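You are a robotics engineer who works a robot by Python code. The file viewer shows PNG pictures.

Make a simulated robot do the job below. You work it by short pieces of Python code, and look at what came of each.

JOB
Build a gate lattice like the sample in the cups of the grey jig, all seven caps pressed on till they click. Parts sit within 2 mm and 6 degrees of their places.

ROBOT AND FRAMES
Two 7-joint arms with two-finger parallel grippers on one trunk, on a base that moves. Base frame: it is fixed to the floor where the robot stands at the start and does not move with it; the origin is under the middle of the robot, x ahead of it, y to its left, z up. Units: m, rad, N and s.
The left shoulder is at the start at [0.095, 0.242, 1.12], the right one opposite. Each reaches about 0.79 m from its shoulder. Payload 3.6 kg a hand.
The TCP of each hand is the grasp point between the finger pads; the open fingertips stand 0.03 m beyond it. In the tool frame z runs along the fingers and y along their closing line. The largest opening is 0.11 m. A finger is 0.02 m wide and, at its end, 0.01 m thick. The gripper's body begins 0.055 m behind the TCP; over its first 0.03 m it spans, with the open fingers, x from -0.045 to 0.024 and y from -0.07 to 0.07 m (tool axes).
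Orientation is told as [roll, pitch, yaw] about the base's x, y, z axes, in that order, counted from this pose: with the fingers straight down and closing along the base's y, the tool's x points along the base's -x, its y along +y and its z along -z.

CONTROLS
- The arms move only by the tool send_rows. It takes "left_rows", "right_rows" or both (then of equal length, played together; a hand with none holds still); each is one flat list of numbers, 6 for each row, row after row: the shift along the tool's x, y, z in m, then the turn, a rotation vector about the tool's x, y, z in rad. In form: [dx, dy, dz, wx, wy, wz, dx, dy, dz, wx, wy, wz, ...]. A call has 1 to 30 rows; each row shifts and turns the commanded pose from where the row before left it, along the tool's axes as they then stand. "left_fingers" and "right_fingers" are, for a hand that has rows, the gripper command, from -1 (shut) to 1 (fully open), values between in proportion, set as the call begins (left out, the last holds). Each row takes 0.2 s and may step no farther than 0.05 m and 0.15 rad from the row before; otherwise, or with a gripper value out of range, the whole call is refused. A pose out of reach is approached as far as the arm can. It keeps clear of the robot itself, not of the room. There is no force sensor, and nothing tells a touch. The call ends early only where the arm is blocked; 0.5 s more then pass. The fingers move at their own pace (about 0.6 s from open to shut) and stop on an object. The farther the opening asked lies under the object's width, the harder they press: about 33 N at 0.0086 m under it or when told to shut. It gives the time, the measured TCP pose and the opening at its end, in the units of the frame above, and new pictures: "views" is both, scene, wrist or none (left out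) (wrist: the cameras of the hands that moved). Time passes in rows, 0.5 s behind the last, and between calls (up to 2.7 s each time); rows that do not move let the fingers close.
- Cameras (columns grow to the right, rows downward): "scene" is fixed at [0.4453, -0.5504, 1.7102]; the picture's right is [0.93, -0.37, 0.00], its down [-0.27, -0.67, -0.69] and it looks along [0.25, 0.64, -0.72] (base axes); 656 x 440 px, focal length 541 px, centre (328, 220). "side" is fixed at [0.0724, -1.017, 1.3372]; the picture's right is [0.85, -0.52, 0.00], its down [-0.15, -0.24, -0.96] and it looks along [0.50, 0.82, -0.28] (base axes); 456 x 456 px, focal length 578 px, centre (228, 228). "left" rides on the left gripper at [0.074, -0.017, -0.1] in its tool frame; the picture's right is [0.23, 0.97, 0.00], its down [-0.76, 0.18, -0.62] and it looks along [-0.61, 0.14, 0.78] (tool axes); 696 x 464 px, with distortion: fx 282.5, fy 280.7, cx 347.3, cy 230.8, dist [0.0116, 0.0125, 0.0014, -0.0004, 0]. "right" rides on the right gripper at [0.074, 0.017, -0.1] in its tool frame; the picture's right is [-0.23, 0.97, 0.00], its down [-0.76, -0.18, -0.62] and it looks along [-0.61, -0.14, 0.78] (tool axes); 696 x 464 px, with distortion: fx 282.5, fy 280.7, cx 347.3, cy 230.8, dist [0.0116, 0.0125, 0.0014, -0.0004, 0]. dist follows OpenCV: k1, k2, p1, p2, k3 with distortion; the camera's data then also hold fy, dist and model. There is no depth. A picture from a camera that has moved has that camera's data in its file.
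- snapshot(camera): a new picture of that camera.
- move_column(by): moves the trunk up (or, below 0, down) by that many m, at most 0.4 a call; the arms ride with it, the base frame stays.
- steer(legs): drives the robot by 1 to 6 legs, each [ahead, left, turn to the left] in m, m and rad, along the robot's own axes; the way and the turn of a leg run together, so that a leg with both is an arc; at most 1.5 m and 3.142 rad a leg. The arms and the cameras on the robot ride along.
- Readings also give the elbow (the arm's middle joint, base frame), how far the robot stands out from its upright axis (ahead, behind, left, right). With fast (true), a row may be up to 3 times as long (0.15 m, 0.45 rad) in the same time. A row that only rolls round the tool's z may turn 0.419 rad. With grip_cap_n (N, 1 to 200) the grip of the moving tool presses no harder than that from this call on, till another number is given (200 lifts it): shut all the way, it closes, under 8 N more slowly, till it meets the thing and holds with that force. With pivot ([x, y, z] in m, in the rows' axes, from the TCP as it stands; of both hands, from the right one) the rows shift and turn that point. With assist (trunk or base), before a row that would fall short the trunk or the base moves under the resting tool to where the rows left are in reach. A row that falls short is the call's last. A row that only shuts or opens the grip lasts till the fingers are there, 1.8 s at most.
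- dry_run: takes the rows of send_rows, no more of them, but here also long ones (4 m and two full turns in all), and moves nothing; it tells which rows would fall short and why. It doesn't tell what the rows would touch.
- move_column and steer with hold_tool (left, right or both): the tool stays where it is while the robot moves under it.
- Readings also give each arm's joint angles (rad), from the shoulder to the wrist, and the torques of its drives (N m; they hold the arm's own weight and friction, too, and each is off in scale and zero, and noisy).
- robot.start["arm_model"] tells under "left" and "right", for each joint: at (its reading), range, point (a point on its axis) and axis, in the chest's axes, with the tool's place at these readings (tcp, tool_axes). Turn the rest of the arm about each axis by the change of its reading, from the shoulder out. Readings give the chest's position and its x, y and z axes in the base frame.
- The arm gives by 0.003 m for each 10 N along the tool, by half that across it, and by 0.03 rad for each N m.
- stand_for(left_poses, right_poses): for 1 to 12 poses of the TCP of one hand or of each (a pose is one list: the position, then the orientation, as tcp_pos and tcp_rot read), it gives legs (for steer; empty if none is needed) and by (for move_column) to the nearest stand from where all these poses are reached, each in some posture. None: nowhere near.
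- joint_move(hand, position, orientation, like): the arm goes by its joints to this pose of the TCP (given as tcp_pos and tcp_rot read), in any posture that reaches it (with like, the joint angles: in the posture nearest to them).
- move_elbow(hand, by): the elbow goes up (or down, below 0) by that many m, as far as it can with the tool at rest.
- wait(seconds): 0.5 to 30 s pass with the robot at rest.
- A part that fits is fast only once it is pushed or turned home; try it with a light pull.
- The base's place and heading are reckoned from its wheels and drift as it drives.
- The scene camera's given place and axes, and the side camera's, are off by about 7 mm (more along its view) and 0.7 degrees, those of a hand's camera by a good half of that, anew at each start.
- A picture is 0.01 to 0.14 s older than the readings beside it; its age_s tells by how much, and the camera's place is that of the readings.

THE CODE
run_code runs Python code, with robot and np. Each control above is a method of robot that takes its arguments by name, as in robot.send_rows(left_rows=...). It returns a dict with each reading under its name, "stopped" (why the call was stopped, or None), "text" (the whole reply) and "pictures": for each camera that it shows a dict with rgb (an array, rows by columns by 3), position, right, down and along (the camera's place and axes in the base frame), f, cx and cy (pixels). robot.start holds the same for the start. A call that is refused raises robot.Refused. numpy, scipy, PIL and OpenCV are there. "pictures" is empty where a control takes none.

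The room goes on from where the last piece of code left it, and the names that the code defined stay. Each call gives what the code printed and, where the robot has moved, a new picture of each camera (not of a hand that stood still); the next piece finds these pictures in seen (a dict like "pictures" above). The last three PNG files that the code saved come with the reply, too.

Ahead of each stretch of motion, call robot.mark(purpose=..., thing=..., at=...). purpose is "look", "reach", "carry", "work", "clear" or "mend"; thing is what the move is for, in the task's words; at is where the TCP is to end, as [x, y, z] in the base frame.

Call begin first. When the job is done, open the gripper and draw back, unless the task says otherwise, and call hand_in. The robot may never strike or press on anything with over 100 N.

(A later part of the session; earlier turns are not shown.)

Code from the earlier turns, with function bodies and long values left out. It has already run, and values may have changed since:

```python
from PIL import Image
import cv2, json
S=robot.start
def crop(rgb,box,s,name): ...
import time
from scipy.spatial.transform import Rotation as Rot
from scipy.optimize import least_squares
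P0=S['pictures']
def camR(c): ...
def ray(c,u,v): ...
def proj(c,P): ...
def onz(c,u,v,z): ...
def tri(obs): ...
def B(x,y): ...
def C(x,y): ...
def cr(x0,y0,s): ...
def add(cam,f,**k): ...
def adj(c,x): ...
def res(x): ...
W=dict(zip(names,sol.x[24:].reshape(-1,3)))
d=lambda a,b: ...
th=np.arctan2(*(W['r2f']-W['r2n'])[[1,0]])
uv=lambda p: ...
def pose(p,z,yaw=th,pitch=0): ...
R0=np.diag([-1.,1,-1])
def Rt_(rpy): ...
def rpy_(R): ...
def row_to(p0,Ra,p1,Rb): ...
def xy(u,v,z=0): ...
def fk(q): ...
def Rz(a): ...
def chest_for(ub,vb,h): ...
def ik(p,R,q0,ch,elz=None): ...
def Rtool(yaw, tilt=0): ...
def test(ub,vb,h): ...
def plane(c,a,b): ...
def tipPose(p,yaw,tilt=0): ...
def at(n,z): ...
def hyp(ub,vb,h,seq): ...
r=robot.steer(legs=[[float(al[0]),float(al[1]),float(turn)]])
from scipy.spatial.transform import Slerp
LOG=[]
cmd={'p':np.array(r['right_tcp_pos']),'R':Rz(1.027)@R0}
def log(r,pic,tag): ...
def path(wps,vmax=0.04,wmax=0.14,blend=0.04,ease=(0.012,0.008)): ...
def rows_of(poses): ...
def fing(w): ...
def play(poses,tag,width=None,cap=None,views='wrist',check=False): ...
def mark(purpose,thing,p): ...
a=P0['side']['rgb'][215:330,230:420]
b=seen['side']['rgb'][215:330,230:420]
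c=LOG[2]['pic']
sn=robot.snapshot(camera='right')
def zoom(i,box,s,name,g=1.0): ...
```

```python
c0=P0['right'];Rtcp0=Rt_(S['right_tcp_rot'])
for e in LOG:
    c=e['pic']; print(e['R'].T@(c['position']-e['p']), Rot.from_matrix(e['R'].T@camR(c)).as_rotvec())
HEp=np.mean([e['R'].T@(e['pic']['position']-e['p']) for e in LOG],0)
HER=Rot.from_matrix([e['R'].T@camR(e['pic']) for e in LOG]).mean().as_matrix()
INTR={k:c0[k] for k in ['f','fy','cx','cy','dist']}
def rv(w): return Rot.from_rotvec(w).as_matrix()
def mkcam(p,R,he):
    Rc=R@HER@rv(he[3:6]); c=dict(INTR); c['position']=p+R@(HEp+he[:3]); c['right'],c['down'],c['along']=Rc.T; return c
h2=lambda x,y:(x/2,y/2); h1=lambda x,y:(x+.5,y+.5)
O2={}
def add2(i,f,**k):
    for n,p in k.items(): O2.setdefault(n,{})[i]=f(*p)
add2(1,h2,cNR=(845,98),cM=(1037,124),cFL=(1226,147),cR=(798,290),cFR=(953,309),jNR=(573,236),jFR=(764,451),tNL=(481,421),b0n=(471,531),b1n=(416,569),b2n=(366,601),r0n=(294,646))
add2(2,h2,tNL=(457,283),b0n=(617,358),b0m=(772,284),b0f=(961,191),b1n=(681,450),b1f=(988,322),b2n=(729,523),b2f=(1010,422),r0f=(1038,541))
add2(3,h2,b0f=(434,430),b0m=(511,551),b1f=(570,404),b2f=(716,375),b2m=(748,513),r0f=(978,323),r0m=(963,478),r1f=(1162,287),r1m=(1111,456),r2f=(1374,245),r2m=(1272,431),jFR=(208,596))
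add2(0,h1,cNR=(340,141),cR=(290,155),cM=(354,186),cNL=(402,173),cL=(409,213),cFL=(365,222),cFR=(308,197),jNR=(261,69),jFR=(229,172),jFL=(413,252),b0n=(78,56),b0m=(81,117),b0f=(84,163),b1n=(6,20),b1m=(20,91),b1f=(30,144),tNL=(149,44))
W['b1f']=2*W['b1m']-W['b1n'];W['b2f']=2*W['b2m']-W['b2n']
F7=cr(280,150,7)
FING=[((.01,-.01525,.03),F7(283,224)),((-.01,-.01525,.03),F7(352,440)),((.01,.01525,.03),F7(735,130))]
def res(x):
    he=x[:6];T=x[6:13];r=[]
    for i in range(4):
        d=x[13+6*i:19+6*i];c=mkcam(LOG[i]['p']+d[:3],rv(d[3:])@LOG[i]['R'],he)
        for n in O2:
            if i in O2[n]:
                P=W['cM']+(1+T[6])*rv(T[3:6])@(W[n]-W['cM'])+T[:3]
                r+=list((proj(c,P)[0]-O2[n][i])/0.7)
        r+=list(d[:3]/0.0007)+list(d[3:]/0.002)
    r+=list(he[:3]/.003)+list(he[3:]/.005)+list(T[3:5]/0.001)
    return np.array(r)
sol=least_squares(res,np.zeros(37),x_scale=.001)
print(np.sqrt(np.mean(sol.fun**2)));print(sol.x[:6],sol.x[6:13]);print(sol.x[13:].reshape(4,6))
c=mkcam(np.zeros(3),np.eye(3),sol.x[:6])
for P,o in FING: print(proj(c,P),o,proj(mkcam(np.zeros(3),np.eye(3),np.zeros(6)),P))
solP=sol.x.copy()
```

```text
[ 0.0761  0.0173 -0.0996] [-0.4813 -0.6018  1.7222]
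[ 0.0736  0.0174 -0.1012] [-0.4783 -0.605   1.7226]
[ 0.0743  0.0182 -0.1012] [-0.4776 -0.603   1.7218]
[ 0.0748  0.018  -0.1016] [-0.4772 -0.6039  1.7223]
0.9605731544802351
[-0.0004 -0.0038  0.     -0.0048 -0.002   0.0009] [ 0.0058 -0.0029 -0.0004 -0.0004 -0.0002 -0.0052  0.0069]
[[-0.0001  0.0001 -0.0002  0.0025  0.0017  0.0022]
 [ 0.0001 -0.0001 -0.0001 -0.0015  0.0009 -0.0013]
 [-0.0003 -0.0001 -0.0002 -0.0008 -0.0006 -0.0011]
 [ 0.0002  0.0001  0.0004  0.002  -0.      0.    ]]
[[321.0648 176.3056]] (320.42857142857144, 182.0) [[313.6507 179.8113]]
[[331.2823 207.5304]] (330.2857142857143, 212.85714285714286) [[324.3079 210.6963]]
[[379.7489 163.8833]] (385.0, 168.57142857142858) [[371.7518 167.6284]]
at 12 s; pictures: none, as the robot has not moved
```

```python
def tcp_from_cam(c):
    R=camR(c);Uu,_,Vt=np.linalg.svd(R);R=Uu@Vt@HER.T; return c['position']-R@HEp,R
def tcp_from_q(e):
    a,b,_,_=fk(e['q']);cp,cR=e['chest'];Uu,_,Vt=np.linalg.svd(cR@b); return cR@a+cp,Uu@Vt
def dev(e,p,R): return np.r_[uv(p-e['cp'])*1e3,uv(Rot.from_matrix(R@e['cR'].T).as_rotvec())*1e3].round(1)
for e in LOG:
    print(dev(e,e['p'],e['R']),dev(e,*tcp_from_cam(e['pic'])),dev(e,*tcp_from_q(e)),e['chest'][0])
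for nm,src in [('read',lambda e:(e['p'],e['R'])),('cam',lambda e:tcp_from_cam(e['pic'])),('cmd',lambda e:(e['cp'],e['cR']))]:
    PR=[src(e) for e in LOG]
    def res(x):
        he=x[:6];T=x[6:13];r=[]
        for i in range(4):
            d=x[13+6*i:19+6*i];c=mkcam(PR[i][0]+d[:3],rv(d[3:])@PR[i][1],he)
            for n in O2:
                if i in O2[n]:
                    P=W['cM']+(1+T[6])*rv(T[3:6])@(W[n]-W['cM'])+T[:3]
                    r+=list((proj(c,P)[0]-O2[n][i])/0.7)
            r+=list(d[:3]/0.0007)+list(d[3:]/0.002)
        r+=list(he[:3]/.003)+list(he[3:]/.005)+list(T[3:5]/0.001)
        return np.array(r)
    sol=least_squares(res,np.zeros(37),x_scale=.001)
    print(nm,np.sum(sol.fun**2));print(sol.x[:6],sol.x[6:13]);print(sol.x[13:].reshape(4,6)*1e3)
    c=mkcam(np.zeros(3),np.eye(3),sol.x[:6])
    for P,o in FING: print(proj(c,P)-o)
```

```text
[ 0.   0.   0.  -4.2  1.7 -2. ] [-0.8 -1.  -1.2 -1.8  2.6 -1.2] [-1.3 -0.3 -0.4 -1.8  0.   1. ] [0.2253 0.0827 1.1237]
[-1.6 -1.4 -0.9  0.4  3.1 -2.6] [-0.7 -2.3 -0.5 -0.8  3.  -3.4] [-1.3 -0.5 -0.  -0.3  2.5 -2.8] [0.2254 0.0823 1.1237]
[-1.6 -1.7 -0.5 -0.7  1.2  1.7] [-1.2 -2.  -0.3  0.3  1.4  2.1] [-1.6 -1.  -0.5 -0.7 -0.3  3.2] [0.2249 0.082  1.1232]
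[-3.6 -1.2 -0.9 -7.   0.  -1.3] [-3.4 -1.3 -0.3 -6.  -0.7 -1.7] [-2.5 -0.8  0.6 -3.1 -1.4 -0.8] [0.225  0.082  1.1232]
read 121.79650363427046
[-0.0004 -0.0038  0.     -0.0048 -0.002   0.0009] [ 0.0058 -0.0029 -0.0004 -0.0004 -0.0002 -0.0052  0.0069]
[[-0.0929  0.1421 -0.159   2.4501  1.732   2.1847]
 [ 0.096  -0.1193 -0.0519 -1.4717  0.8792 -1.3347]
 [-0.2501 -0.105  -0.2132 -0.7531 -0.5661 -1.0775]
 [ 0.247   0.0822  0.4241  1.9525 -0.0333  0.0465]]
[[ 0.6363 -5.6944]]
[[ 0.9966 -5.3267]]
[[-5.2511 -4.6881]]
cam 119.07812986874856
[-0.0007 -0.0047  0.     -0.0042 -0.0009 -0.0014] [ 0.0058 -0.0046  0.0006 -0.0003 -0.0002 -0.0026  0.0026]
[[ 0.3671  0.0034  0.4041  1.6173 -0.1216  1.6947]
 [-0.3561  0.0767 -0.3603 -0.6963  1.612  -0.559 ]
 [ 0.0954 -0.1145 -0.2023 -0.9717 -1.1723 -1.1255]
 [-0.1064  0.0344  0.1585  1.2063 -0.0514  0.2306]]
[[ 1.9378 -6.4918]]
[[ 2.1317 -5.9632]]
[[-3.7432 -5.3922]]
cmd 120.7920779050481
[-0.0011 -0.0043  0.     -0.0028 -0.0002 -0.0001] [ 0.0065 -0.0012  0.0001  0.0005 -0.0001 -0.0021  0.0071]
[[ 0.3146  0.2195  0.4511  1.5098 -0.3053  2.0323]
 [-0.4323 -0.3242 -0.3237 -1.9908  1.6013 -2.2754]
 [ 0.3307  0.1346 -0.2075 -0.6865 -0.6509  0.8196]
 [-0.213  -0.0298  0.0801 -0.9144 -0.7741 -0.4493]]
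[[ 0.7087 -6.4755]]
[[ 1.027  -5.9017]]
[[-4.9634 -5.4648]]
at 12 s; pictures: none, as the robot has not moved
```

```python
from scipy.ndimage import map_coordinates,gaussian_filter1d
Z=np.array([0,0,1.])
def gmask(op,he):
    c=mkcam(np.zeros(3),np.eye(3),he);m=np.zeros((464,696),np.uint8)
    cv2.fillPoly(m,[np.array([(62,428),(128,331),(626,262),(696,340),(696,464),(40,464)])],1)
    for s in (-1,1):
        for z0,z1,t in [(0.005,0.029,0.012),(-0.02,0.012,0.018),(-0.055,-0.02,0.022)]:
            P=np.array([(x,s*y,z) for x in(-.0095,.0095) for y in (op/2+0.0008,op/2+t) for z in (z0,z1)])
            cv2.fillConvexPoly(m,cv2.convexHull((proj(c,P)-.5).round().astype(np.int32)),1)
    return cv2.dilate(m,np.ones((5,5),np.uint8))
def circ(c,r,a,ex=np.array([1.,0,0]),ey=np.array([0,1.,0])): return c+r*(np.cos(a)[:,None]*ex+np.sin(a)[:,None]*ey)
CH={'lum':(.33,.33,.33),'blue':(-.3,0,1),'red':(1,-1,0),'yel':(.5,.5,-1),'b':(0,0,1),'tan':(1,-.5,0),'r':(1,0,0),'yb':(.6,.6,-.7)}
def measure(e,c,P,Pout,ch,pol,mask,rng,thr=6):
    """P points, Pout points displaced outward; pol=+1: inside brighter. returns idx, m, n, strength"""
    ok=((P-c['position'])@c['along']>0.03)
    a=proj(c,P);t=proj(c,Pout[0])-a;o=proj(c,Pout[1])-a
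    n=np.stack([t[:,1],-t[:,0]],1);n/=np.linalg.norm(n,axis=1)[:,None]+1e-12;n*=np.sign((n*o).sum(1))[:,None]
    H,Wd=e.shape[:2]
    ok&=(a[:,0]>4)&(a[:,0]<Wd-4)&(a[:,1]>4)&(a[:,1]<H-4)
    i=np.where(ok)[0]
    if mask is not None: i=i[mask[a[i,1].astype(int),a[i,0].astype(int)]==0]
    if len(i)==0: return i,np.zeros((0,2)),np.zeros((0,2)),np.zeros(0)
    a,n=a[i],n[i];s=np.arange(-rng-1,rng+1.01,0.125)
    img=e.astype(float)@np.array(CH[ch] if isinstance(ch,str) else ch)
    q=a[:,None,:]+s[None,:,None]*n[:,None,:]-0.5
    prof=map_coordinates(img,[q[...,1],q[...,0]],order=3,mode='nearest')
    g=-gaussian_filter1d(prof,4,axis=1,order=1,mode='nearest')*8
    g=np.abs(g) if pol==0 else g*pol
    pk=np.zeros_like(g,bool);pk[:,1:-1]=(g[:,1:-1]>=g[:,:-2])&(g[:,1:-1]>g[:,2:])&(np.abs(s[1:-1])<=rng)
    sc=np.where(pk,g*np.exp(-0.5*(s/rng)**2),-1);k=sc.argmax(1).clip(1,len(s)-2);j=np.arange(len(i))
    g0,g1,g2=g[j,k-1],g[j,k],g[j,k+1];off=s[k]+0.125*0.5*(g0-g2)/(g0-2*g1+g2-1e-9)
    good=(sc[j,k]>0)&(g1>thr)
    return i[good],(a+off[:,None]*n)[good],n[good],g1[good]
# an edge: dict(f=function(par,ds,do)->points, ch, pol, vis=function(P,cam)->bool or None)
A36=np.linspace(0,2*np.pi,36,endpoint=False)
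def e_circle(cf,rf,ch,pol,a=A36,thr=6,ax=None,w=1):
    def f(p,ds=0,do=0):
        if ax is None: return circ(cf(p),rf(p)+do,a+ds*100)
        R=ax(p); return circ(cf(p),rf(p)+do,a+ds*100,R[:,0],R[:,1])
    return dict(f=f,ch=ch,pol=pol,thr=thr,w=w)
def e_line(ff,s,ch,pol,thr=6,w=1):
    def f(p,ds=0,do=0):
        o,t,n=ff(p); return o+(s+ds)[:,None]*t+do*n
    return dict(f=f,ch=ch,pol=pol,thr=thr,w=w)
def dirs(y): return np.array([np.cos(y),np.sin(y),0]),np.array([-np.sin(y),np.cos(y),0])
CUP={'cL':(0,2),'cR':(0,-2),'cM':(0,0),'cFL':(1,1),'cFR':(1,-1),'cNL':(-1,1),'cNR':(-1,-1)}
def cup(p,n):
    a,b=dirs(p['jyaw']);i,j=CUP[n]; return np.array([p['jx'],p['jy'],p['jz']])+i*p['ja']*a+j*p['jb']*b
def cup_edges(p,c,n,inner=True,top=True):
    d=c['position']-cup(p,n);a0=np.arctan2(d[1],d[0]);E=[]
    h=np.linspace(-1.35,1.35,16)
    if top:
        E.append(e_circle(lambda p:cup(p,n),lambda p:p['cro'],'lum',-1,a0+np.pi+h))
    if np.hypot(d[0],d[1])>0.035:
        E.append(e_circle(lambda p:cup(p,n)-Z*p['ch'],lambda p:p['cro'],'lum',-1,a0+h*.9))
    if inner:
        E.append(e_circle(lambda p:cup(p,n),lambda p:p['cri'],'lum',-1,A36,thr=3,w=.7))
    return E
def plate_edges():
    E=[]
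    for sa in(-1,1):
        def f1(p,sa=sa): a,b=dirs(p['jyaw']); return cup(p,'cM')-Z*p['ch']+(sa*p['jw'])*a,b,sa*a
        def f2(p,sa=sa): a,b=dirs(p['jyaw']); return cup(p,'cM')-Z*p['ch']+(sa*p['jl'])*b,a,sa*b
        E+=[e_line(f1,np.linspace(-.16,.16,40),'r',1,w=.7),e_line(f2,np.linspace(-.07,.07,20),'r',1,w=.7)]
    return E
def stripT(p,n): return np.array([p[n+'x'],p[n+'y'],p['sz']]),Rz(p[n+'a'])
def strip_edges(n,T=None,holes=(-1,0,1),col=None):
    T=T or (lambda p:stripT(p,n));ch=col or ('blue' if n[0]=='b' else 'red');E=[];ax=lambda p:T(p)[1]
    for k in holes: E.append(e_circle(lambda p,k=k:T(p)[0]+k*p['pitch']*T(p)[1][:,0],lambda p:p['hr'],ch,-1,A36[::2],ax=ax))
    for k in(-1,1):
        E.append(e_circle(lambda p,k=k:T(p)[0]+k*p['pitch']*T(p)[1][:,0],lambda p:p['sw'],ch,1,np.linspace(-1.5,1.5,14)+(np.pi if k<0 else 0),ax=ax))
        E.append(e_line(lambda p,k=k:(T(p)[0]+k*p['sw']*T(p)[1][:,1],T(p)[1][:,0],k*T(p)[1][:,1]),np.linspace(-.066,.066,30),ch,1,w=.7))
    return E
def assoc(rgb,c,E,p,mask,rng):
    out=[]
    for g in E:
        P=g['f'](p);i,m,n,st=measure(rgb,c,P,(g['f'](p,1e-4,0),g['f'](p,0,1e-4)),g['ch'],g['pol'],mask,rng,g['thr'])
        if 'vis' in g and len(i): k=g['vis'](P[i],c);i,m,n=i[k],m[k],n[k]
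        if len(i): out.append((g,i,m,n))
    return out
def eres(c,A,p):
    if not A: return np.zeros(0)
    P=np.vstack([g['f'](p)[i] for g,i,m,n in A]);m=np.vstack([a[2] for a in A]);n=np.vstack([a[3] for a in A]);w=np.concatenate([np.full(len(a[1]),a[0]['w']) for a in A])
    return ((proj(c,P)-m)*n).sum(1)*w
def robust(r,s=0.3): return np.sign(r)*np.sqrt(np.log1p((r/s)**2))
def overlay(rgb,c,E,p,box,s,name,A=None,g=0.8):
    im=Image.fromarray((255*(rgb/255.)**g).astype(np.uint8)).crop(box);im=np.array(im.resize((int(im.width*s),int(im.height*s)),Image.BICUBIC))
    for e in E:
        P=e['f'](p);P=P[(P-c['position'])@c['along']>0.03]
        if len(P):
          for q in (proj(c,P)-box[:2])*s:
            if np.abs(q).max()<5000: cv2.circle(im,(int(q[0]),int(q[1])),1,(0,255,255),-1)
    for a in A or []:
        for q in (a[2]-box[:2])*s: cv2.circle(im,(int(q[0]),int(q[1])),1,(255,0,255),-1)
    if name: Image.fromarray(im).save(name)
    return im
T=solP[6:13];W2={n:W['cM']+(1+T[6])*rv(T[3:6])@(W[n]-W['cM'])+T[:3] for n in W}
PAR=dict(jx=W2['cM'][0],jy=W2['cM'][1],jz=W2['cM'][2],jyaw=th-.006,ja=.0493,jb=.0495,cro=.0125,cri=.0085,ch=.0165,jw=.075,jl=.166,sz=W2['b0m'][2],pitch=.0704,hr=.0045,sw=.011)
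for n in ['b0','b1','b2','r0','r1','r2']: PAR.update({n+'x':W2[n+'m'][0],n+'y':W2[n+'m'][1],n+'a':th-.005})
HK=['h%d'%k for k in range(6)]
PAR.update(dict(zip(HK,solP[:6])))
for i in range(4): PAR.update({'d%d_%d'%(i,k):solP[13+6*i+k] for k in range(6)})
def he_(p): return np.array([p[k] for k in HK])
def prior_pose(i):
    e=LOG[i]
    if 'pp' not in e:
        a,b=tcp_from_cam(e['pic']);e['pp']=((a+e['p'])/2,Rot.from_matrix([b,e['R']]).mean().as_matrix())
    return e['pp']
def tcp_i(p,i):
    d=np.array([p.get('d%d_%d'%(i,k),0) for k in range(6)]);a,b=prior_pose(i); return a+d[:3],rv(d[3:])@b
def cam_i(p,i): return mkcam(*tcp_i(p,i),he_(p))
def solve(p,keys,scenes,priors=None,rngs=(3,2,1.5,1.2),posesig=(0.0006,0.0015),verbose=True,masks=None):
    """scenes: {i: function(p,cam)->edges}"""
    p=dict(p)
    for k in keys: p.setdefault(k,0.)
    for rng in rngs:
        AS={}
        for i,f in scenes.items():
            c=cam_i(p,i);m=gmask(LOG[i]['op'],he_(p))
            if masks and i in masks: m=masks[i](p,c,m)
            AS[i]=assoc(LOG[i]['pic']['rgb'],c,f(p,c),p,m,rng)
        def res(x):
            q=dict(p);q.update(zip(keys,x));r=[]
            for i in scenes:
                r.append(robust(eres(cam_i(q,i),AS[i],q),0.3 if rng<2 else 0.7)*.6)
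                r.append(np.array([q.get('d%d_%d'%(i,k),0)/posesig[k//3] for k in range(6)]))
            if priors: r.append(np.array(priors(q)))
            return np.concatenate(r)
        s=least_squares(res,np.array([p[k] for k in keys]),x_scale=1e-3,diff_step=None,max_nfev=12)
        p.update(zip(keys,s.x))
    if verbose:
        for i in scenes:
            r=eres(cam_i(p,i),AS[i],p);print(' pic',i,'n',len(r),'mad %.2f'%(np.median(np.abs(r))*1.48),'d',(np.array([p.get('d%d_%d'%(i,k),0) for k in range(6)])*1e3).round(2))
    try: sd=dict(zip(keys,np.sqrt(np.diag(np.linalg.inv(s.jac.T@s.jac)))))
    except Exception: sd={}
    return p,AS,sd
def dk(*I): return ['d%d_%d'%(i,k) for i in I for k in range(6)]
def jigE(p,c,inner=True): return sum([cup_edges(p,c,n,inner) for n in CUP],[])+plate_edges()
STR=['b0','b1','b2','r0','r1','r2']
def allE(p,c): return jigE(p,c)+sum([strip_edges(n) for n in STR],[])
t0=time.time()
PAR,AS,sd=solve(PAR,list(PAR),{i:allE for i in range(4)},priors=lambda q:list(he_(q)[:3]/.003)+list(he_(q)[3:]/.006),rngs=(4,3,1.5,1.2))
print(time.time()-t0)
print({k:(round(PAR[k],5),round(sd[k]*1e3,2)) for k in PAR if k[0]!='d'})
overlay(LOG[1]['pic']['rgb'],cam_i(PAR,1),allE(PAR,cam_i(PAR,1)),PAR,(375,15,645,180),5,'a.png',AS[1]);
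overlay(LOG[2]['pic']['rgb'],cam_i(PAR,2),allE(PAR,cam_i(PAR,2)),PAR,(280,70,540,280),5,'b.png',AS[2]);
```

```text
pic 0 n 836 mad 0.13 d [ 0.29  0.23 -0.22  1.35  0.59  1.18]
 pic 1 n 595 mad 0.15 d [-0.5  -0.04 -0.21 -0.73 -0.38 -0.8 ]
 pic 2 n 345 mad 0.16 d [ 0.1  -0.26 -0.12  0.72 -0.5  -0.68]
 pic 3 n 749 mad 0.19 d [0.11 0.06 0.55 1.12 0.12 0.33]
46.68292808532715
{'jx': (np.float64(0.56696), np.float64(0.74)), 'jy': (np.float64(0.4013), np.float64(0.72)), 'jz': (np.float64(0.88497), np.float64(3.08)), 'jyaw': (np.float64(0.29243), np.float64(2.56)), 'ja': (np.float64(0.04967), np.float64(0.13)), 'jb': (np.float64(0.04962), np.float64(0.13)), 'cro': (np.float64(0.01182), np.float64(0.05)), 'cri': (np.float64(0.00811), np.float64(0.04)), 'ch': (np.float64(0.01601), np.float64(0.1)), 'jw': (np.float64(0.07513), np.float64(0.21)), 'jl': (np.float64(0.16517), np.float64(0.43)), 'sz': (np.float64(0.87907), np.float64(3.08)), 'pitch': (np.float64(0.07016), np.float64(0.18)), 'hr': (np.float64(0.00408), np.float64(0.03)), 'sw': (np.float64(0.01021), np.float64(0.04)), 'b0x': (np.float64(0.74082), np.float64(0.42)), 'b0y': (np.float64(0.10194), np.float64(0.42)), 'b0a': (np.float64(0.2904), np.float64(2.77)), 'b1x': (np.float64(0.75662), np.float64(0.49)), 'b1y': (np.float64(0.04905), np.float64(0.5)), 'b1a': (np.float64(0.2907), np.float64(2.81)), 'b2x': (np.float64(0.7724), np.float64(0.58)), 'b2y': (np.float64(-0.00372), np.float64(0.6)), 'b2a': (np.float64(0.29054), np.float64(2.84)), 'r0x': (np.float64(0.79822), np.float64(0.77)), 'r0y': (np.float64(-0.08929), np.float64(0.8)), 'r0a': (np.float64(0.29149), np.float64(3.18)), 'r1x': (np.float64(0.81396), np.float64(0.9)), 'r1y': (np.float64(-0.143), np.float64(0.93)), 'r1a': (np.float64(0.2896), np.float64(3.17)), 'r2x':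 (np.float64(0.8295), np.float64(1.03)), 'r2y': (np.float64(-0.19597), np.float64(1.08)), 'r2a': (np.float64(0.29051), np.float64(3.2)), 'h0': (np.float64(0.00018), np.float64(0.61)), 'h1': (np.float64(-0.00419), np.float64(0.62)), 'h2': (np.float64(0.0), np.float64(3.0)), 'h3': (np.float64(-0.00692), np.float64(1.01)), 'h4': (np.float64(-0.00116), np.float64(1.8)), 'h5': (np.float64(0.00012), np.float64(2.09))}
at 12 s; pictures: a.png, b.png
```

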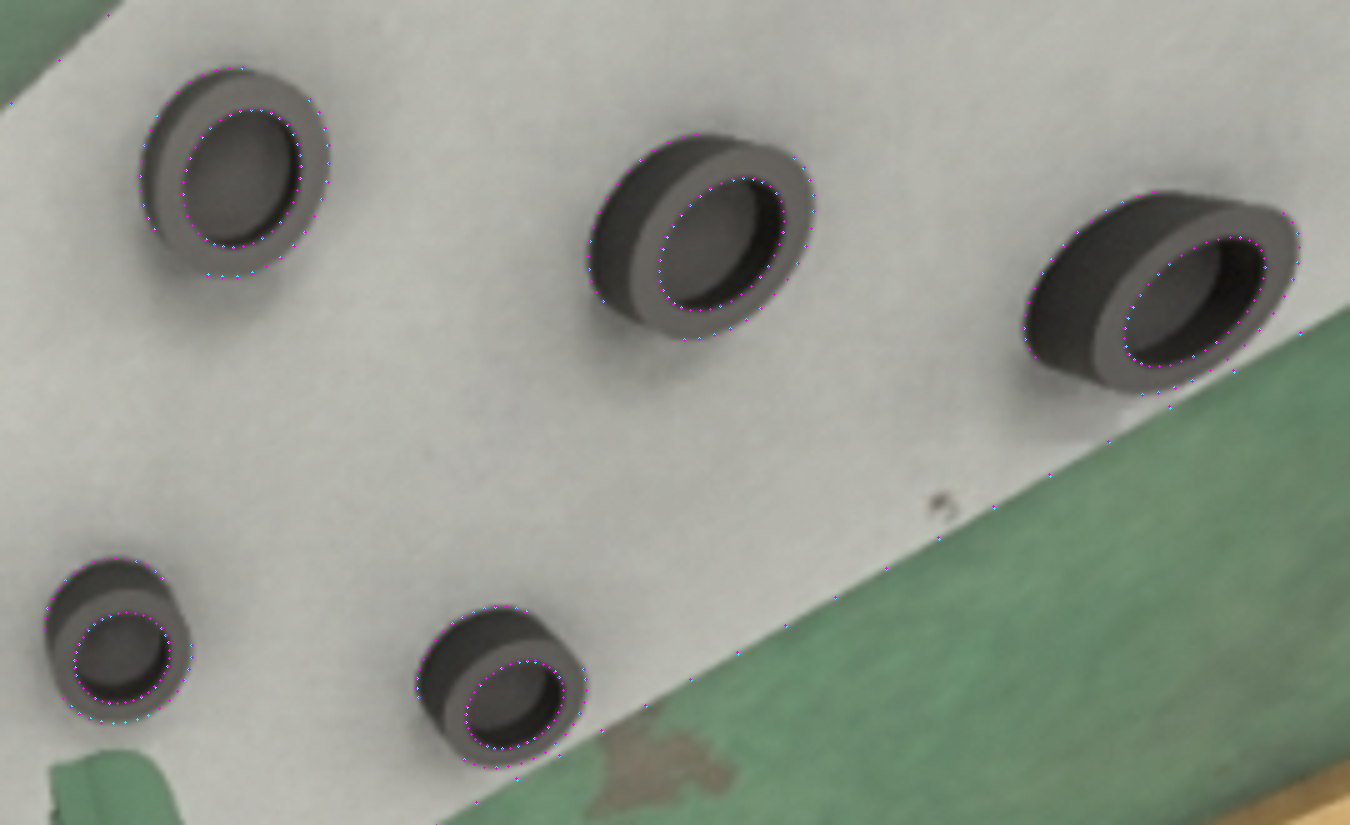

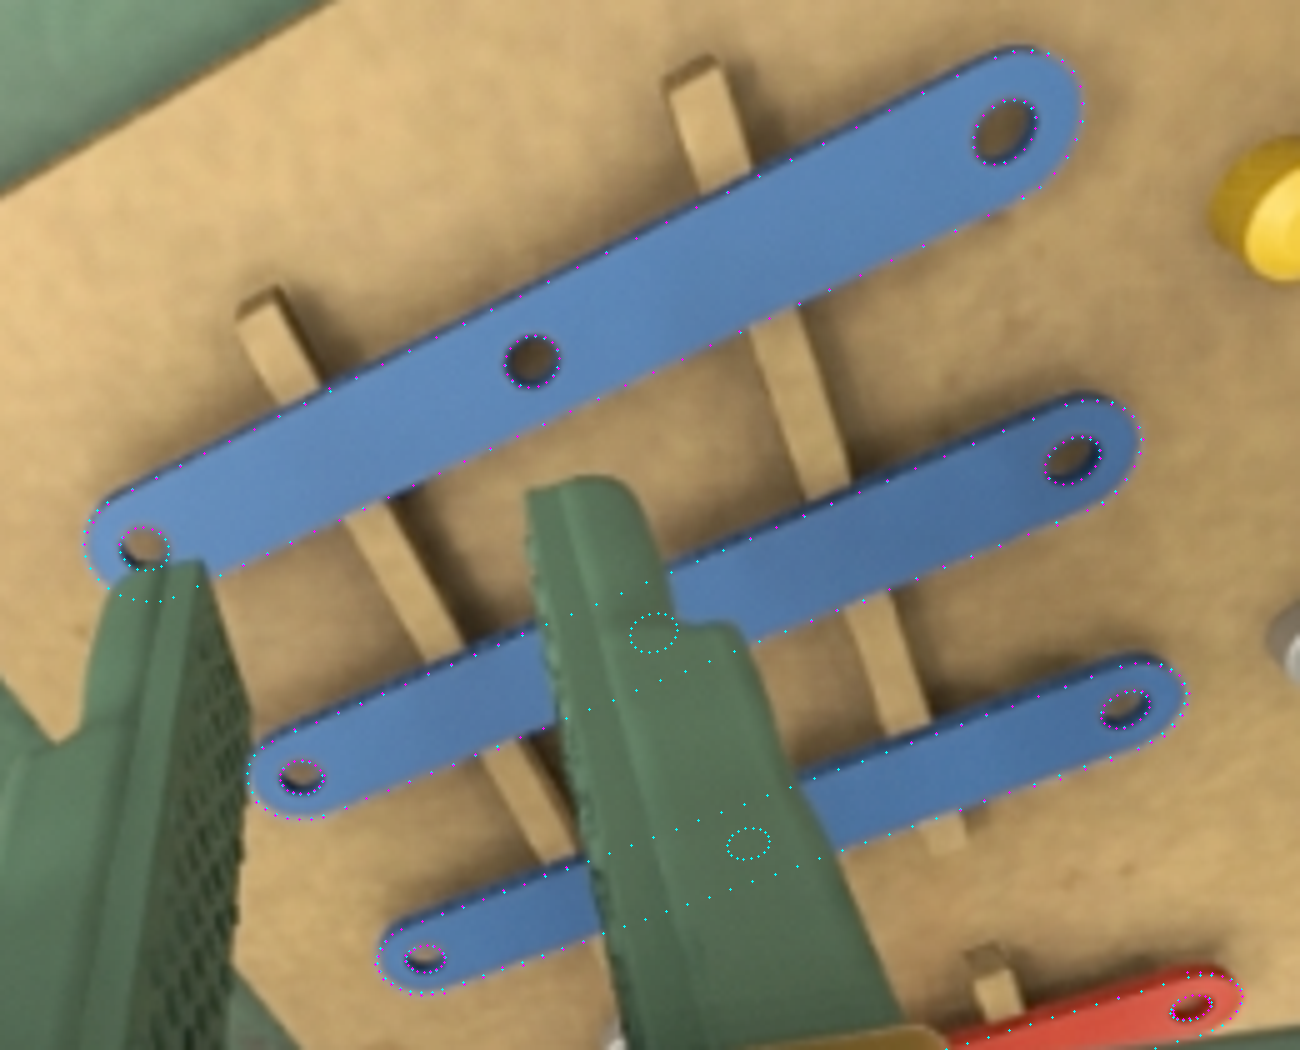

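```python
def tile(lst,name,cols=2):
    ims=[]
    for i,box,s,g in lst:
        rgb=LOG[i]['pic']['rgb'] if isinstance(i,int) else i
        im=Image.fromarray((255*(rgb/255.)**g).astype(np.uint8)).crop(box);ims.append(im.resize((int(im.width*s),int(im.height*s)),Image.BICUBIC))
    w=max(i.width for i in ims);h=max(i.height for i in ims);o=Image.new('RGB',(w*cols,h*((len(ims)+cols-1)//cols)))
    for k,im in enumerate(ims): o.paste(im,(w*(k%cols),h*(k//cols)))
    o.save(name)
tile([(0,(215,190,275,250),10,.7),(0,(460,140,520,200),10,.7),(3,(285,170,345,230),10,.7),(1,(370,155,430,215),10,.7)],'a.png')
```

```text
at 12 s; pictures: a.png
```

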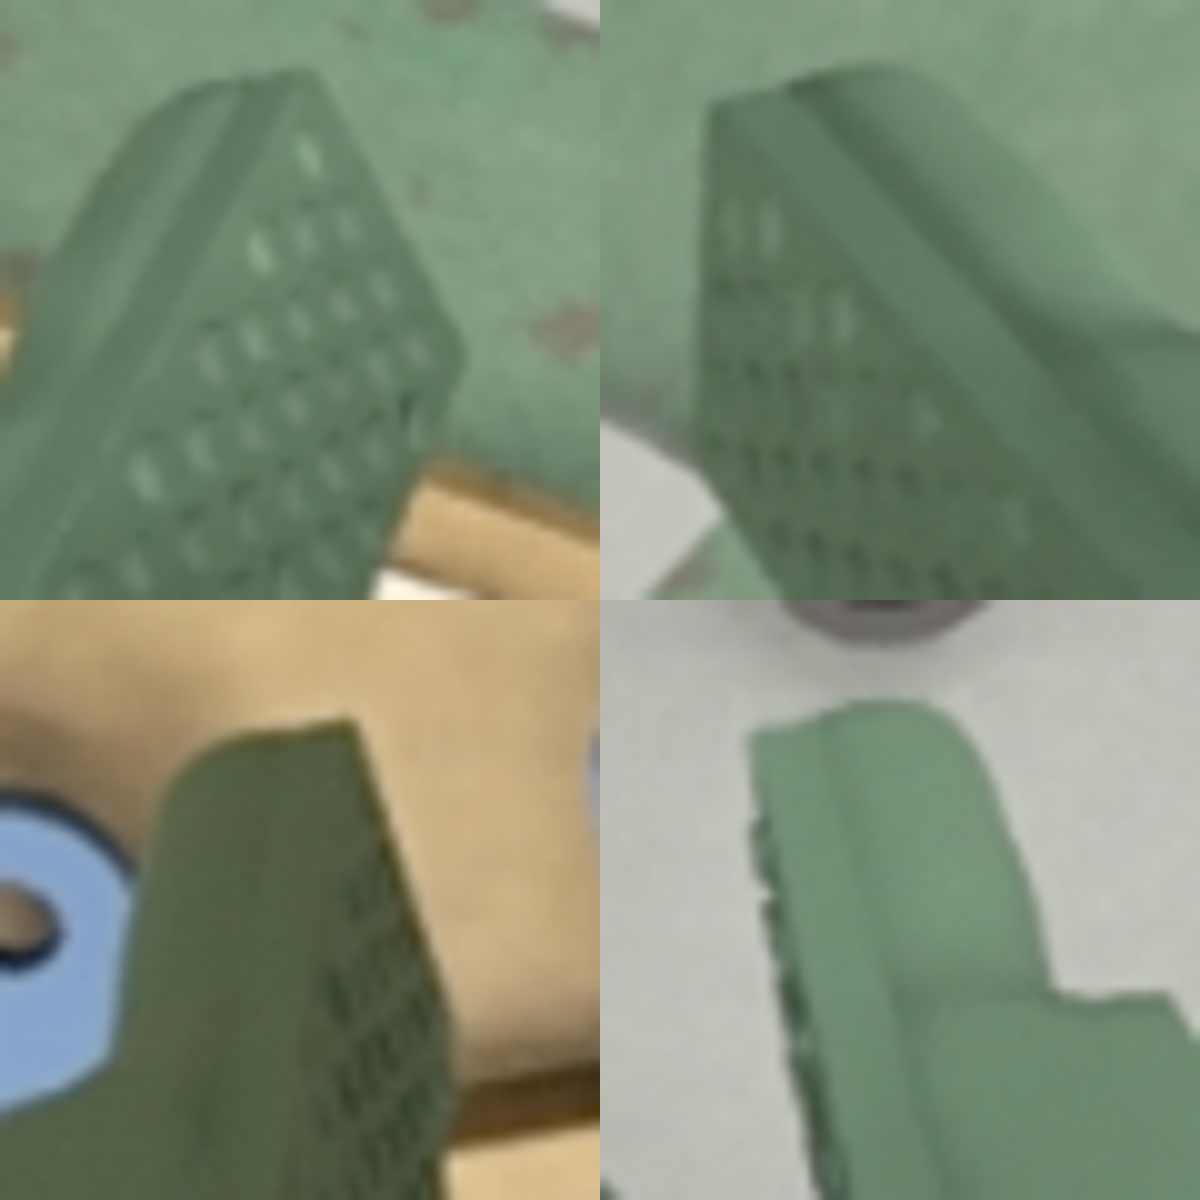

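```python
FO=[(1,-1,.1099,(246.3,196.8)),(-1,-1,.1099,(261.7,225.2)),(1,1,.1099,(470.8,150.4)),(-1,1,.1099,(469.0,186.3)),(1,-1,.0305,(320.5,181.6)),(-1,-1,.0305,(331.0,213.5)),(1,1,.0305,(384.6,168.3))]
def fr(x,rot=False):
    he=he_(PAR).copy()
    if rot: he[3:]+=x[5:8]
    c=mkcam(np.zeros(3),np.eye(3),he)
    return np.concatenate([proj(c,np.array([x[0]+a*x[3],x[1]+b*(o/2+x[4]),x[2]]))[0]-m for a,b,o,m in FO]+([x[5:8]/0.002*0.3] if rot else []))
s=least_squares(fr,[0,0,.03,.01,0],x_scale=1e-3);print(s.x*1e3,s.fun.round(2),np.sqrt(np.diag(np.linalg.inv(s.jac.T@s.jac)))*.3e3)
s=least_squares(lambda x:fr(x,True),[0,0,.03,.01,0,0,0,0],x_scale=1e-3);print(s.x*1e3,s.fun.round(2))
```

```text
[ 1.0243  0.7494 23.2641  9.7379  0.726 ] [ 0.01  0.15  0.25  0.62 -0.04 -0.11  0.12  0.13 -0.04  0.   -0.2  -0.78 -0.09 -0.  ] [0.2246 0.0619 0.3708 0.0724 0.1287]
[ 1.0204  0.8006 23.2566  9.7397  0.7224 -0.0159  0.4353 -0.7548] [-0.01  0.06  0.21  0.55 -0.01 -0.01  0.12  0.22 -0.02 -0.03 -0.21 -0.8  -0.06  0.02 -0.    0.07 -0.11]
at 12 s; pictures: none, as the robot has not moved
```

```python
def fing_prior(q):
    c=mkcam(np.zeros(3),np.eye(3),he_(q))
    return list(np.concatenate([proj(c,np.array([a*.00974,b*(o/2+.00073),.03]))[0]-m for a,b,o,m in FO])/0.35)
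PAR['h2']+=.00674;PAR['h0']-=.001;PAR['h1']-=.00075;PAR['jz']-=.00674;PAR['sz']-=.00674
for i in range(4): pass
PAR.update(tz=PAR['sz']-.016,phr=.0078,phh=.007,psr=.004,pL=.029,ptr=.002,ptl=.004,kr=.009,kh=.012,kt=.005,kH=.015)
def onT(p,n): return lambda p:(np.array([p[n+'x'],p[n+'y'],p['tz']]),np.eye(3))
def seg_hit_cyl(P,C,o,R,r,z0,z1,n=24,maxl=0.06):
    """does the sight line from P to camera C pass through cylinder (frame o,R)"""
    a=(P-o)@R;d=(C-P)@R;d/=np.linalg.norm(d,axis=1)[:,None]
    A=d[:,0]**2+d[:,1]**2+1e-12;Bq=a[:,0]*d[:,0]+a[:,1]*d[:,1];Cq=a[:,0]**2+a[:,1]**2-r*r;D=Bq*Bq-A*Cq
    sq=np.sqrt(np.maximum(D,0));t0=np.maximum((-Bq-sq)/A,0);t1=(-Bq+sq)/A
    za=a[:,2]+t0*d[:,2];zb=a[:,2]+t1*d[:,2]
    return (D>0)&(t1>0)&(np.maximum(za,zb)>z0)&(np.minimum(za,zb)<z1)
def sil(T,p,c,rk,zs,ch,pol,thr=6,w=1):
    o,R=T(p);d=(c['position']-o)@R;a0=np.arctan2(d[1],d[0]);h=np.hypot(d[0],d[1]);E=[]
    if h<0.015: return E
    for k in(-1,1):
        a=a0+k*np.arccos(p[rk]/h);nl=np.array([np.cos(a),np.sin(a),0])
        def ff(p,nl=nl): o,R=T(p); return o+p[rk]*(R@nl),R[:,2],R@nl
        E.append(e_line(ff,zs,ch,pol,thr,w))
    return E
def ring(T,rk,zf,ch,pol,a=A36,thr=6,w=1):
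    return e_circle(lambda p:T(p)[0]+T(p)[1][:,2]*zf(p),(lambda p:p[rk]),ch,pol,a,thr,ax=lambda p:T(p)[1],w=w)
def azim(T,p,c): o,R=T(p);d=(c['position']-o)@R; return np.arctan2(d[1],d[0]),np.arctan2(np.hypot(d[0],d[1]),d[2])
def pin_edges(T,p,c,bottom=True,tip=True,shank=True):
    a0,el=azim(T,p,c);o,R=T(p)
    g=ring(T,'phr',lambda p:p['phh'],'b',1,thr=8)
    g['vis']=lambda P,c:~seg_hit_cyl(P,c['position'],o,R,p['psr']+.0009,p['phh'],p['pL']+.001)
    E=[g]
    if tip: E.append(ring(T,'ptr',lambda p:p['pL'],'b',1,A36[::3],thr=8))
    if bottom and el>.45: E.append(ring(T,'phr',lambda p:0,'tan',-1,a0+np.linspace(-1.2,1.2,12),thr=2.5,w=.5))
    if shank and el>.3: E+=sil(T,p,c,'psr',np.linspace(.009,.023,8),'b',0,thr=4,w=.6)
    return E
def cap_edges(T,p,c,bottom=True):
    a0,el=azim(T,p,c)
    E=[ring(T,'kr',lambda p:p['kh'],'yb',1,thr=8)]
    if bottom and el>.4:
        E.append(ring(T,'kr',lambda p:0,'yel',1,a0+np.linspace(-1.2,1.2,12),thr=4,w=.7));E+=sil(T,p,c,'kr',np.linspace(.002,.008,4),'yel',1,thr=4,w=.7)
    return E
def seed(n,i,u,v,z):
    P=onz(cam_i(PAR,i),u,v,z);PAR[n+'x'],PAR[n+'y']=P[:2];return uv(P)
z=PAR['tz']
print(seed('p0',3,249+30,76.5,z+.007),seed('p1',3,407.5,88,z+.007),seed('pa',2,547,199.5,z+.007),seed('k0',3,237.3,161.5,z+.012),seed('k3',3,545,70,z+.012),seed('k2',2,645.5,171,z+.012))
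seed('p0',3,278,76.5,z+.007)
def E2(p,c): return pin_edges(onT(p,'p1'),p,c)+pin_edges(onT(p,'pa'),p,c)+cap_edges(onT(p,'k0'),p,c)+cap_edges(onT(p,'k2'),p,c)
def E3(p,c): return pin_edges(onT(p,'p1'),p,c)+pin_edges(onT(p,'p0'),p,c)+cap_edges(onT(p,'k0'),p,c)+cap_edges(onT(p,'k2'),p,c)+cap_edges(onT(p,'k3'),p,c)
overlay(LOG[2]['pic']['rgb'],cam_i(PAR,2),E2(PAR,cam_i(PAR,2)),PAR,(510,90,670,240),7,'a.png');
overlay(LOG[3]['pic']['rgb'],cam_i(PAR,3),E3(PAR,cam_i(PAR,3)),PAR,(210,0,440,185),6,'b.png');
```

```text
[ 0.8854 -0.2004  0.8633] [ 0.8621 -0.2729  0.8633] [ 0.8441 -0.2438  0.8633] [ 0.8438 -0.1544  0.8683] [ 0.8544 -0.3474  0.8683] [ 0.9124 -0.2456  0.8683]
at 12 s; pictures: a.png, b.png
```

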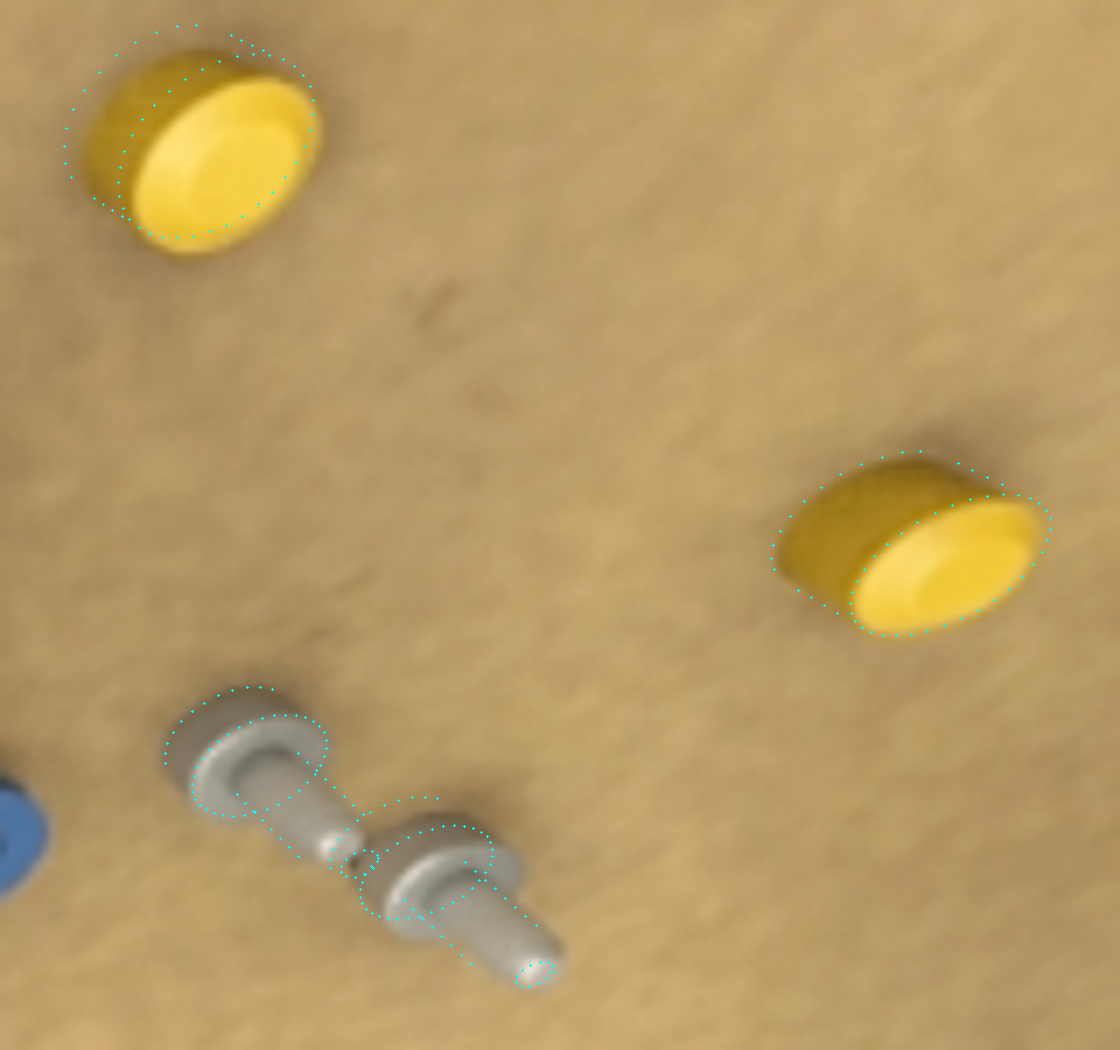

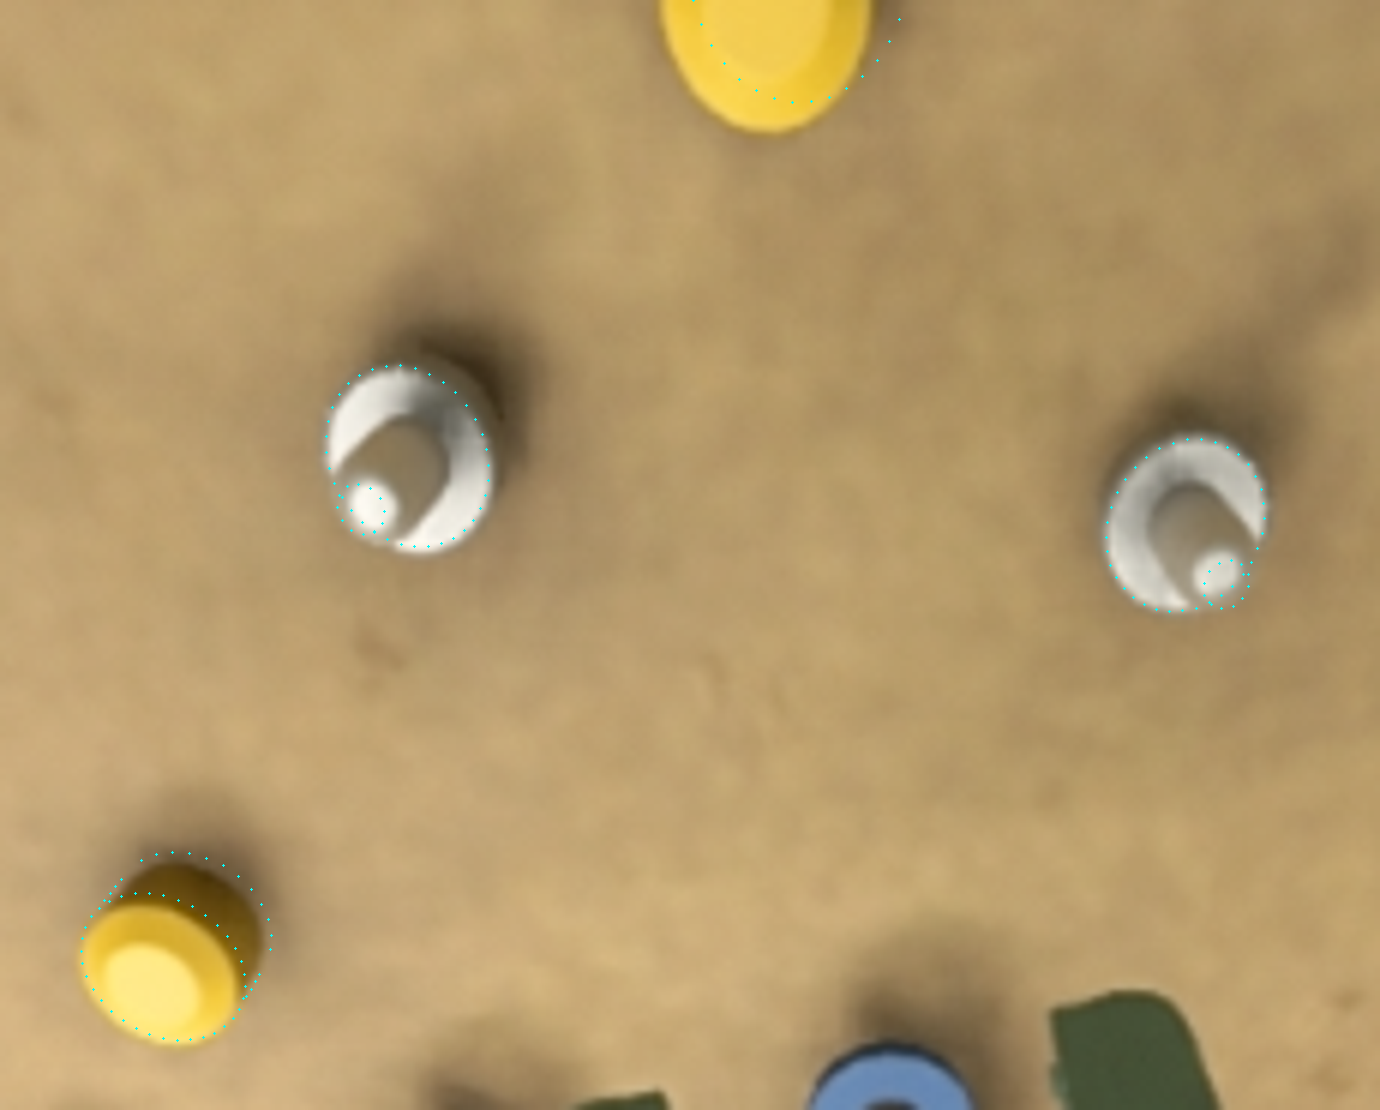

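```python
HP=lambda q:fing_prior(q)+list(he_(q)[3:]/.006)
keys=['jx','jy','jz','jyaw','ja','jb','cro','cri','ch','jw','jl','sz','pitch','hr','sw']+[n+k for n in STR for k in 'xya']+HK+dk(0,1,2,3)
PAR,AS,sd=solve(PAR,keys,{i:allE for i in range(4)},priors=HP,rngs=(3,1.2))
def show(p,keys,sd={}): print(', '.join('%s %.2f(%.2f)'%(k,p[k]*1e3,sd.get(k,0)*1e3) for k in keys))
show(PAR,keys[:15]+HK,sd)
def triP(obs): return tri([(cam_i(PAR,i),u,v) for i,u,v in obs])
a7=cr(510,90,7);b6=cr(210,0,6)
for n,o in [('p1 tip',[(2,*a7(537,972)),(3,*b6(1217,573))]),('p1 head',[(2,*a7(453,891)),(3,*b6(1187,523))]),('k0 rim',[(2,*a7(227,166)),(3,*b6(160,975))]),('k0 top',[(2,*a7(245,175)),(3,*b6(151,985))])]:
    p,r=triP(o);print(n,uv(p),r)
```

```text
pic 0 n 837 mad 0.13 d [ 0.17 -0.48 -0.56  1.1   0.97  0.71]
 pic 1 n 597 mad 0.16 d [-0.66  0.18 -0.15 -0.8  -0.35 -1.02]
 pic 2 n 351 mad 0.16 d [ 0.44  0.34 -0.06  0.84 -0.85 -0.63]
 pic 3 n 753 mad 0.19 d [ 0.05 -0.04  0.76  1.23  0.44 -0.07]
jx 567.32(0.45), jy 400.25(0.48), jz 879.25(0.51), jyaw 292.29(1.38), ja 49.47(0.09), jb 49.43(0.09), cro 11.77(0.04), cri 8.08(0.04), ch 15.95(0.09), jw 74.84(0.14), jl 164.53(0.29), sz 873.35(0.49), pitch 69.87(0.11), hr 4.07(0.03), sw 10.17(0.03), h0 -0.82(0.17), h1 -4.95(0.18), h2 6.64(0.20), h3 -6.61(0.99), h4 -1.08(1.14), h5 -0.03(1.05)
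p1 tip [ 0.8631 -0.2723  0.8852] [array([ 0., -0.]), array([0., 0.])]
p1 head [ 0.8635 -0.2726  0.8678] [array([-0.,  0.]), array([-0., -0.])]
k0 rim [ 0.8441 -0.1548  0.8711] [array([-0.1,  0.1]), array([-0.1, -0.1])]
k0 top [ 0.8443 -0.1549  0.8741] [array([-0.1,  0.1]), array([-0.1, -0. ])]
at 12 s; pictures: none, as the robot has not moved
```

```python
PAR.update(tz=.860,phh=.0078,pL=.0252,kh=.0111,kH=.0141,kr=.0085)
z=PAR['tz']
seed('p0',3,278.3,76.7,z+.0078),seed('p1',3,407.8,87.2,z+.0078),seed('pa',2,547.2,199.5,z+.0078),seed('k0',3,236.7,162.5,z+.0111),seed('k3',3,545,70,z+.0111),seed('k2',2,645,171,z+.0111)
def pin_edges(T,p,c,bottom=True,tip=True,shank=True):
    a0,el=azim(T,p,c);o,R=T(p)
    g=ring(T,'phr',lambda p:p['phh'],'b',1,thr=8)
    g['vis']=lambda P,c:~seg_hit_cyl(P,c['position'],o,R,p['psr']+.0009,p['phh'],p['pL']+.001)
    E=[g]
    if tip: E.append(ring(T,'ptr',lambda p:p['pL'],'b',1,A36[::3],thr=8))
    if bottom and el>.45: E.append(ring(T,'phr',lambda p:0,'tan',-1,a0+np.linspace(-1.2,1.2,12),thr=2.5,w=.5))
    if shank and el>.3: E+=sil(T,p,c,'psr',np.linspace(.010,.020,8),'b',0,thr=4,w=.6)
    return E
k2=['tz','phr','phh','psr','pL','ptr','kr','kh']+[n+k for n in ['p0','p1','pa','k0','k2','k3'] for k in 'xy']
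PAR,AS,sd=solve(PAR,k2,{2:E2,3:E3},rngs=(2.5,1.5,1.2));show(PAR,k2,sd)
overlay(LOG[2]['pic']['rgb'],cam_i(PAR,2),E2(PAR,cam_i(PAR,2)),PAR,(510,90,670,240),7,'a.png',AS[2]);
overlay(LOG[3]['pic']['rgb'],cam_i(PAR,3),E3(PAR,cam_i(PAR,3)),PAR,(210,0,440,185),6,'b.png',AS[3]);
PAR['cd']=.007
def floorE(p,c):
    E=[]
    for n in ['cM','cFL','cFR','cR']:
        d=c['position']-cup(p,n);a0=np.arctan2(d[1],d[0])
        E.append(e_circle(lambda p,n=n:cup(p,n)-Z*p['cd'],lambda p:p['cri'],'lum',1,a0+np.pi+np.linspace(-.8,.8,12),thr=2))
    return E
PAR,AS,sd=solve(PAR,['cd'],{1:floorE},rngs=(2.5,1.5));show(PAR,['cd'],sd)
def trayE(p,c):
    E=[]
    def f1(p): a,b=dirs(p['ta']);return np.array([p['tx'],p['ty'],p['tz2']]),a,b
    def f2(p): a,b=dirs(p['ta']);return np.array([p['tx'],p['ty'],p['tz2']]),-b,-a
    return [e_line(f1,np.linspace(.004,.38,100),'r',1,w=.7),e_line(f2,np.linspace(.004,.41,100),'r',1,w=.7)]
P,_=triP([(0,149.5,44.5),(1,240.5,210.5),(2,228.5,141.5)]);print(P,_)
PAR.update(tx=P[0],ty=P[1],tz2=P[2],ta=.2905)
PAR,AS,sd=solve(PAR,['tx','ty','tz2','ta'],{i:trayE for i in range(4)},rngs=(2.5,1.5));show(PAR,['tx','ty','tz2','ta'],sd)
```

```text
pic 2 n 241 mad 0.21 d [ 0.44  0.34 -0.06  0.84 -0.85 -0.63]
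 pic 3 n 203 mad 0.19 d [ 0.05 -0.04  0.76  1.23  0.44 -0.07]
tz 860.06(0.17), phr 7.65(0.04), phh 7.72(0.22), psr 2.91(0.14), pL 25.18(0.28), ptr 1.96(0.06), kr 8.39(0.03), kh 11.15(0.18), p0x 905.41(0.08), p0y 68.67(0.08), p1x 905.08(0.06), p1y -6.13(0.07), pax 875.73(0.15), pay 19.34(0.18), k0x 852.04(0.06), k0y 100.57(0.06), k2x 941.69(0.07), k2y 36.38(0.07), k3x 918.76(0.06), k3y -79.09(0.08)
 pic 1 n 48 mad 0.07 d [-0.66  0.18 -0.15 -0.8  -0.35 -1.02]
cd 8.24(0.11)
[0.6145 0.1216 0.8555] [array([-0.4, -0.2]), array([-1.4,  0.3]), array([-0. , -2.3])]
 pic 0 n 115 mad 0.07 d [ 0.17 -0.48 -0.56  1.1   0.97  0.71]
 pic 1 n 122 mad 0.06 d [-0.66  0.18 -0.15 -0.8  -0.35 -1.02]
 pic 2 n 80 mad 0.09 d [ 0.44  0.34 -0.06  0.84 -0.85 -0.63]
 pic 3 n 67 mad 0.04 d [ 0.05 -0.04  0.76  1.23  0.44 -0.07]
tx 614.69(0.08), ty 121.60(0.09), tz2 858.80(0.08), ta 290.35(0.43)
at 12 s; pictures: a.png, b.png
```

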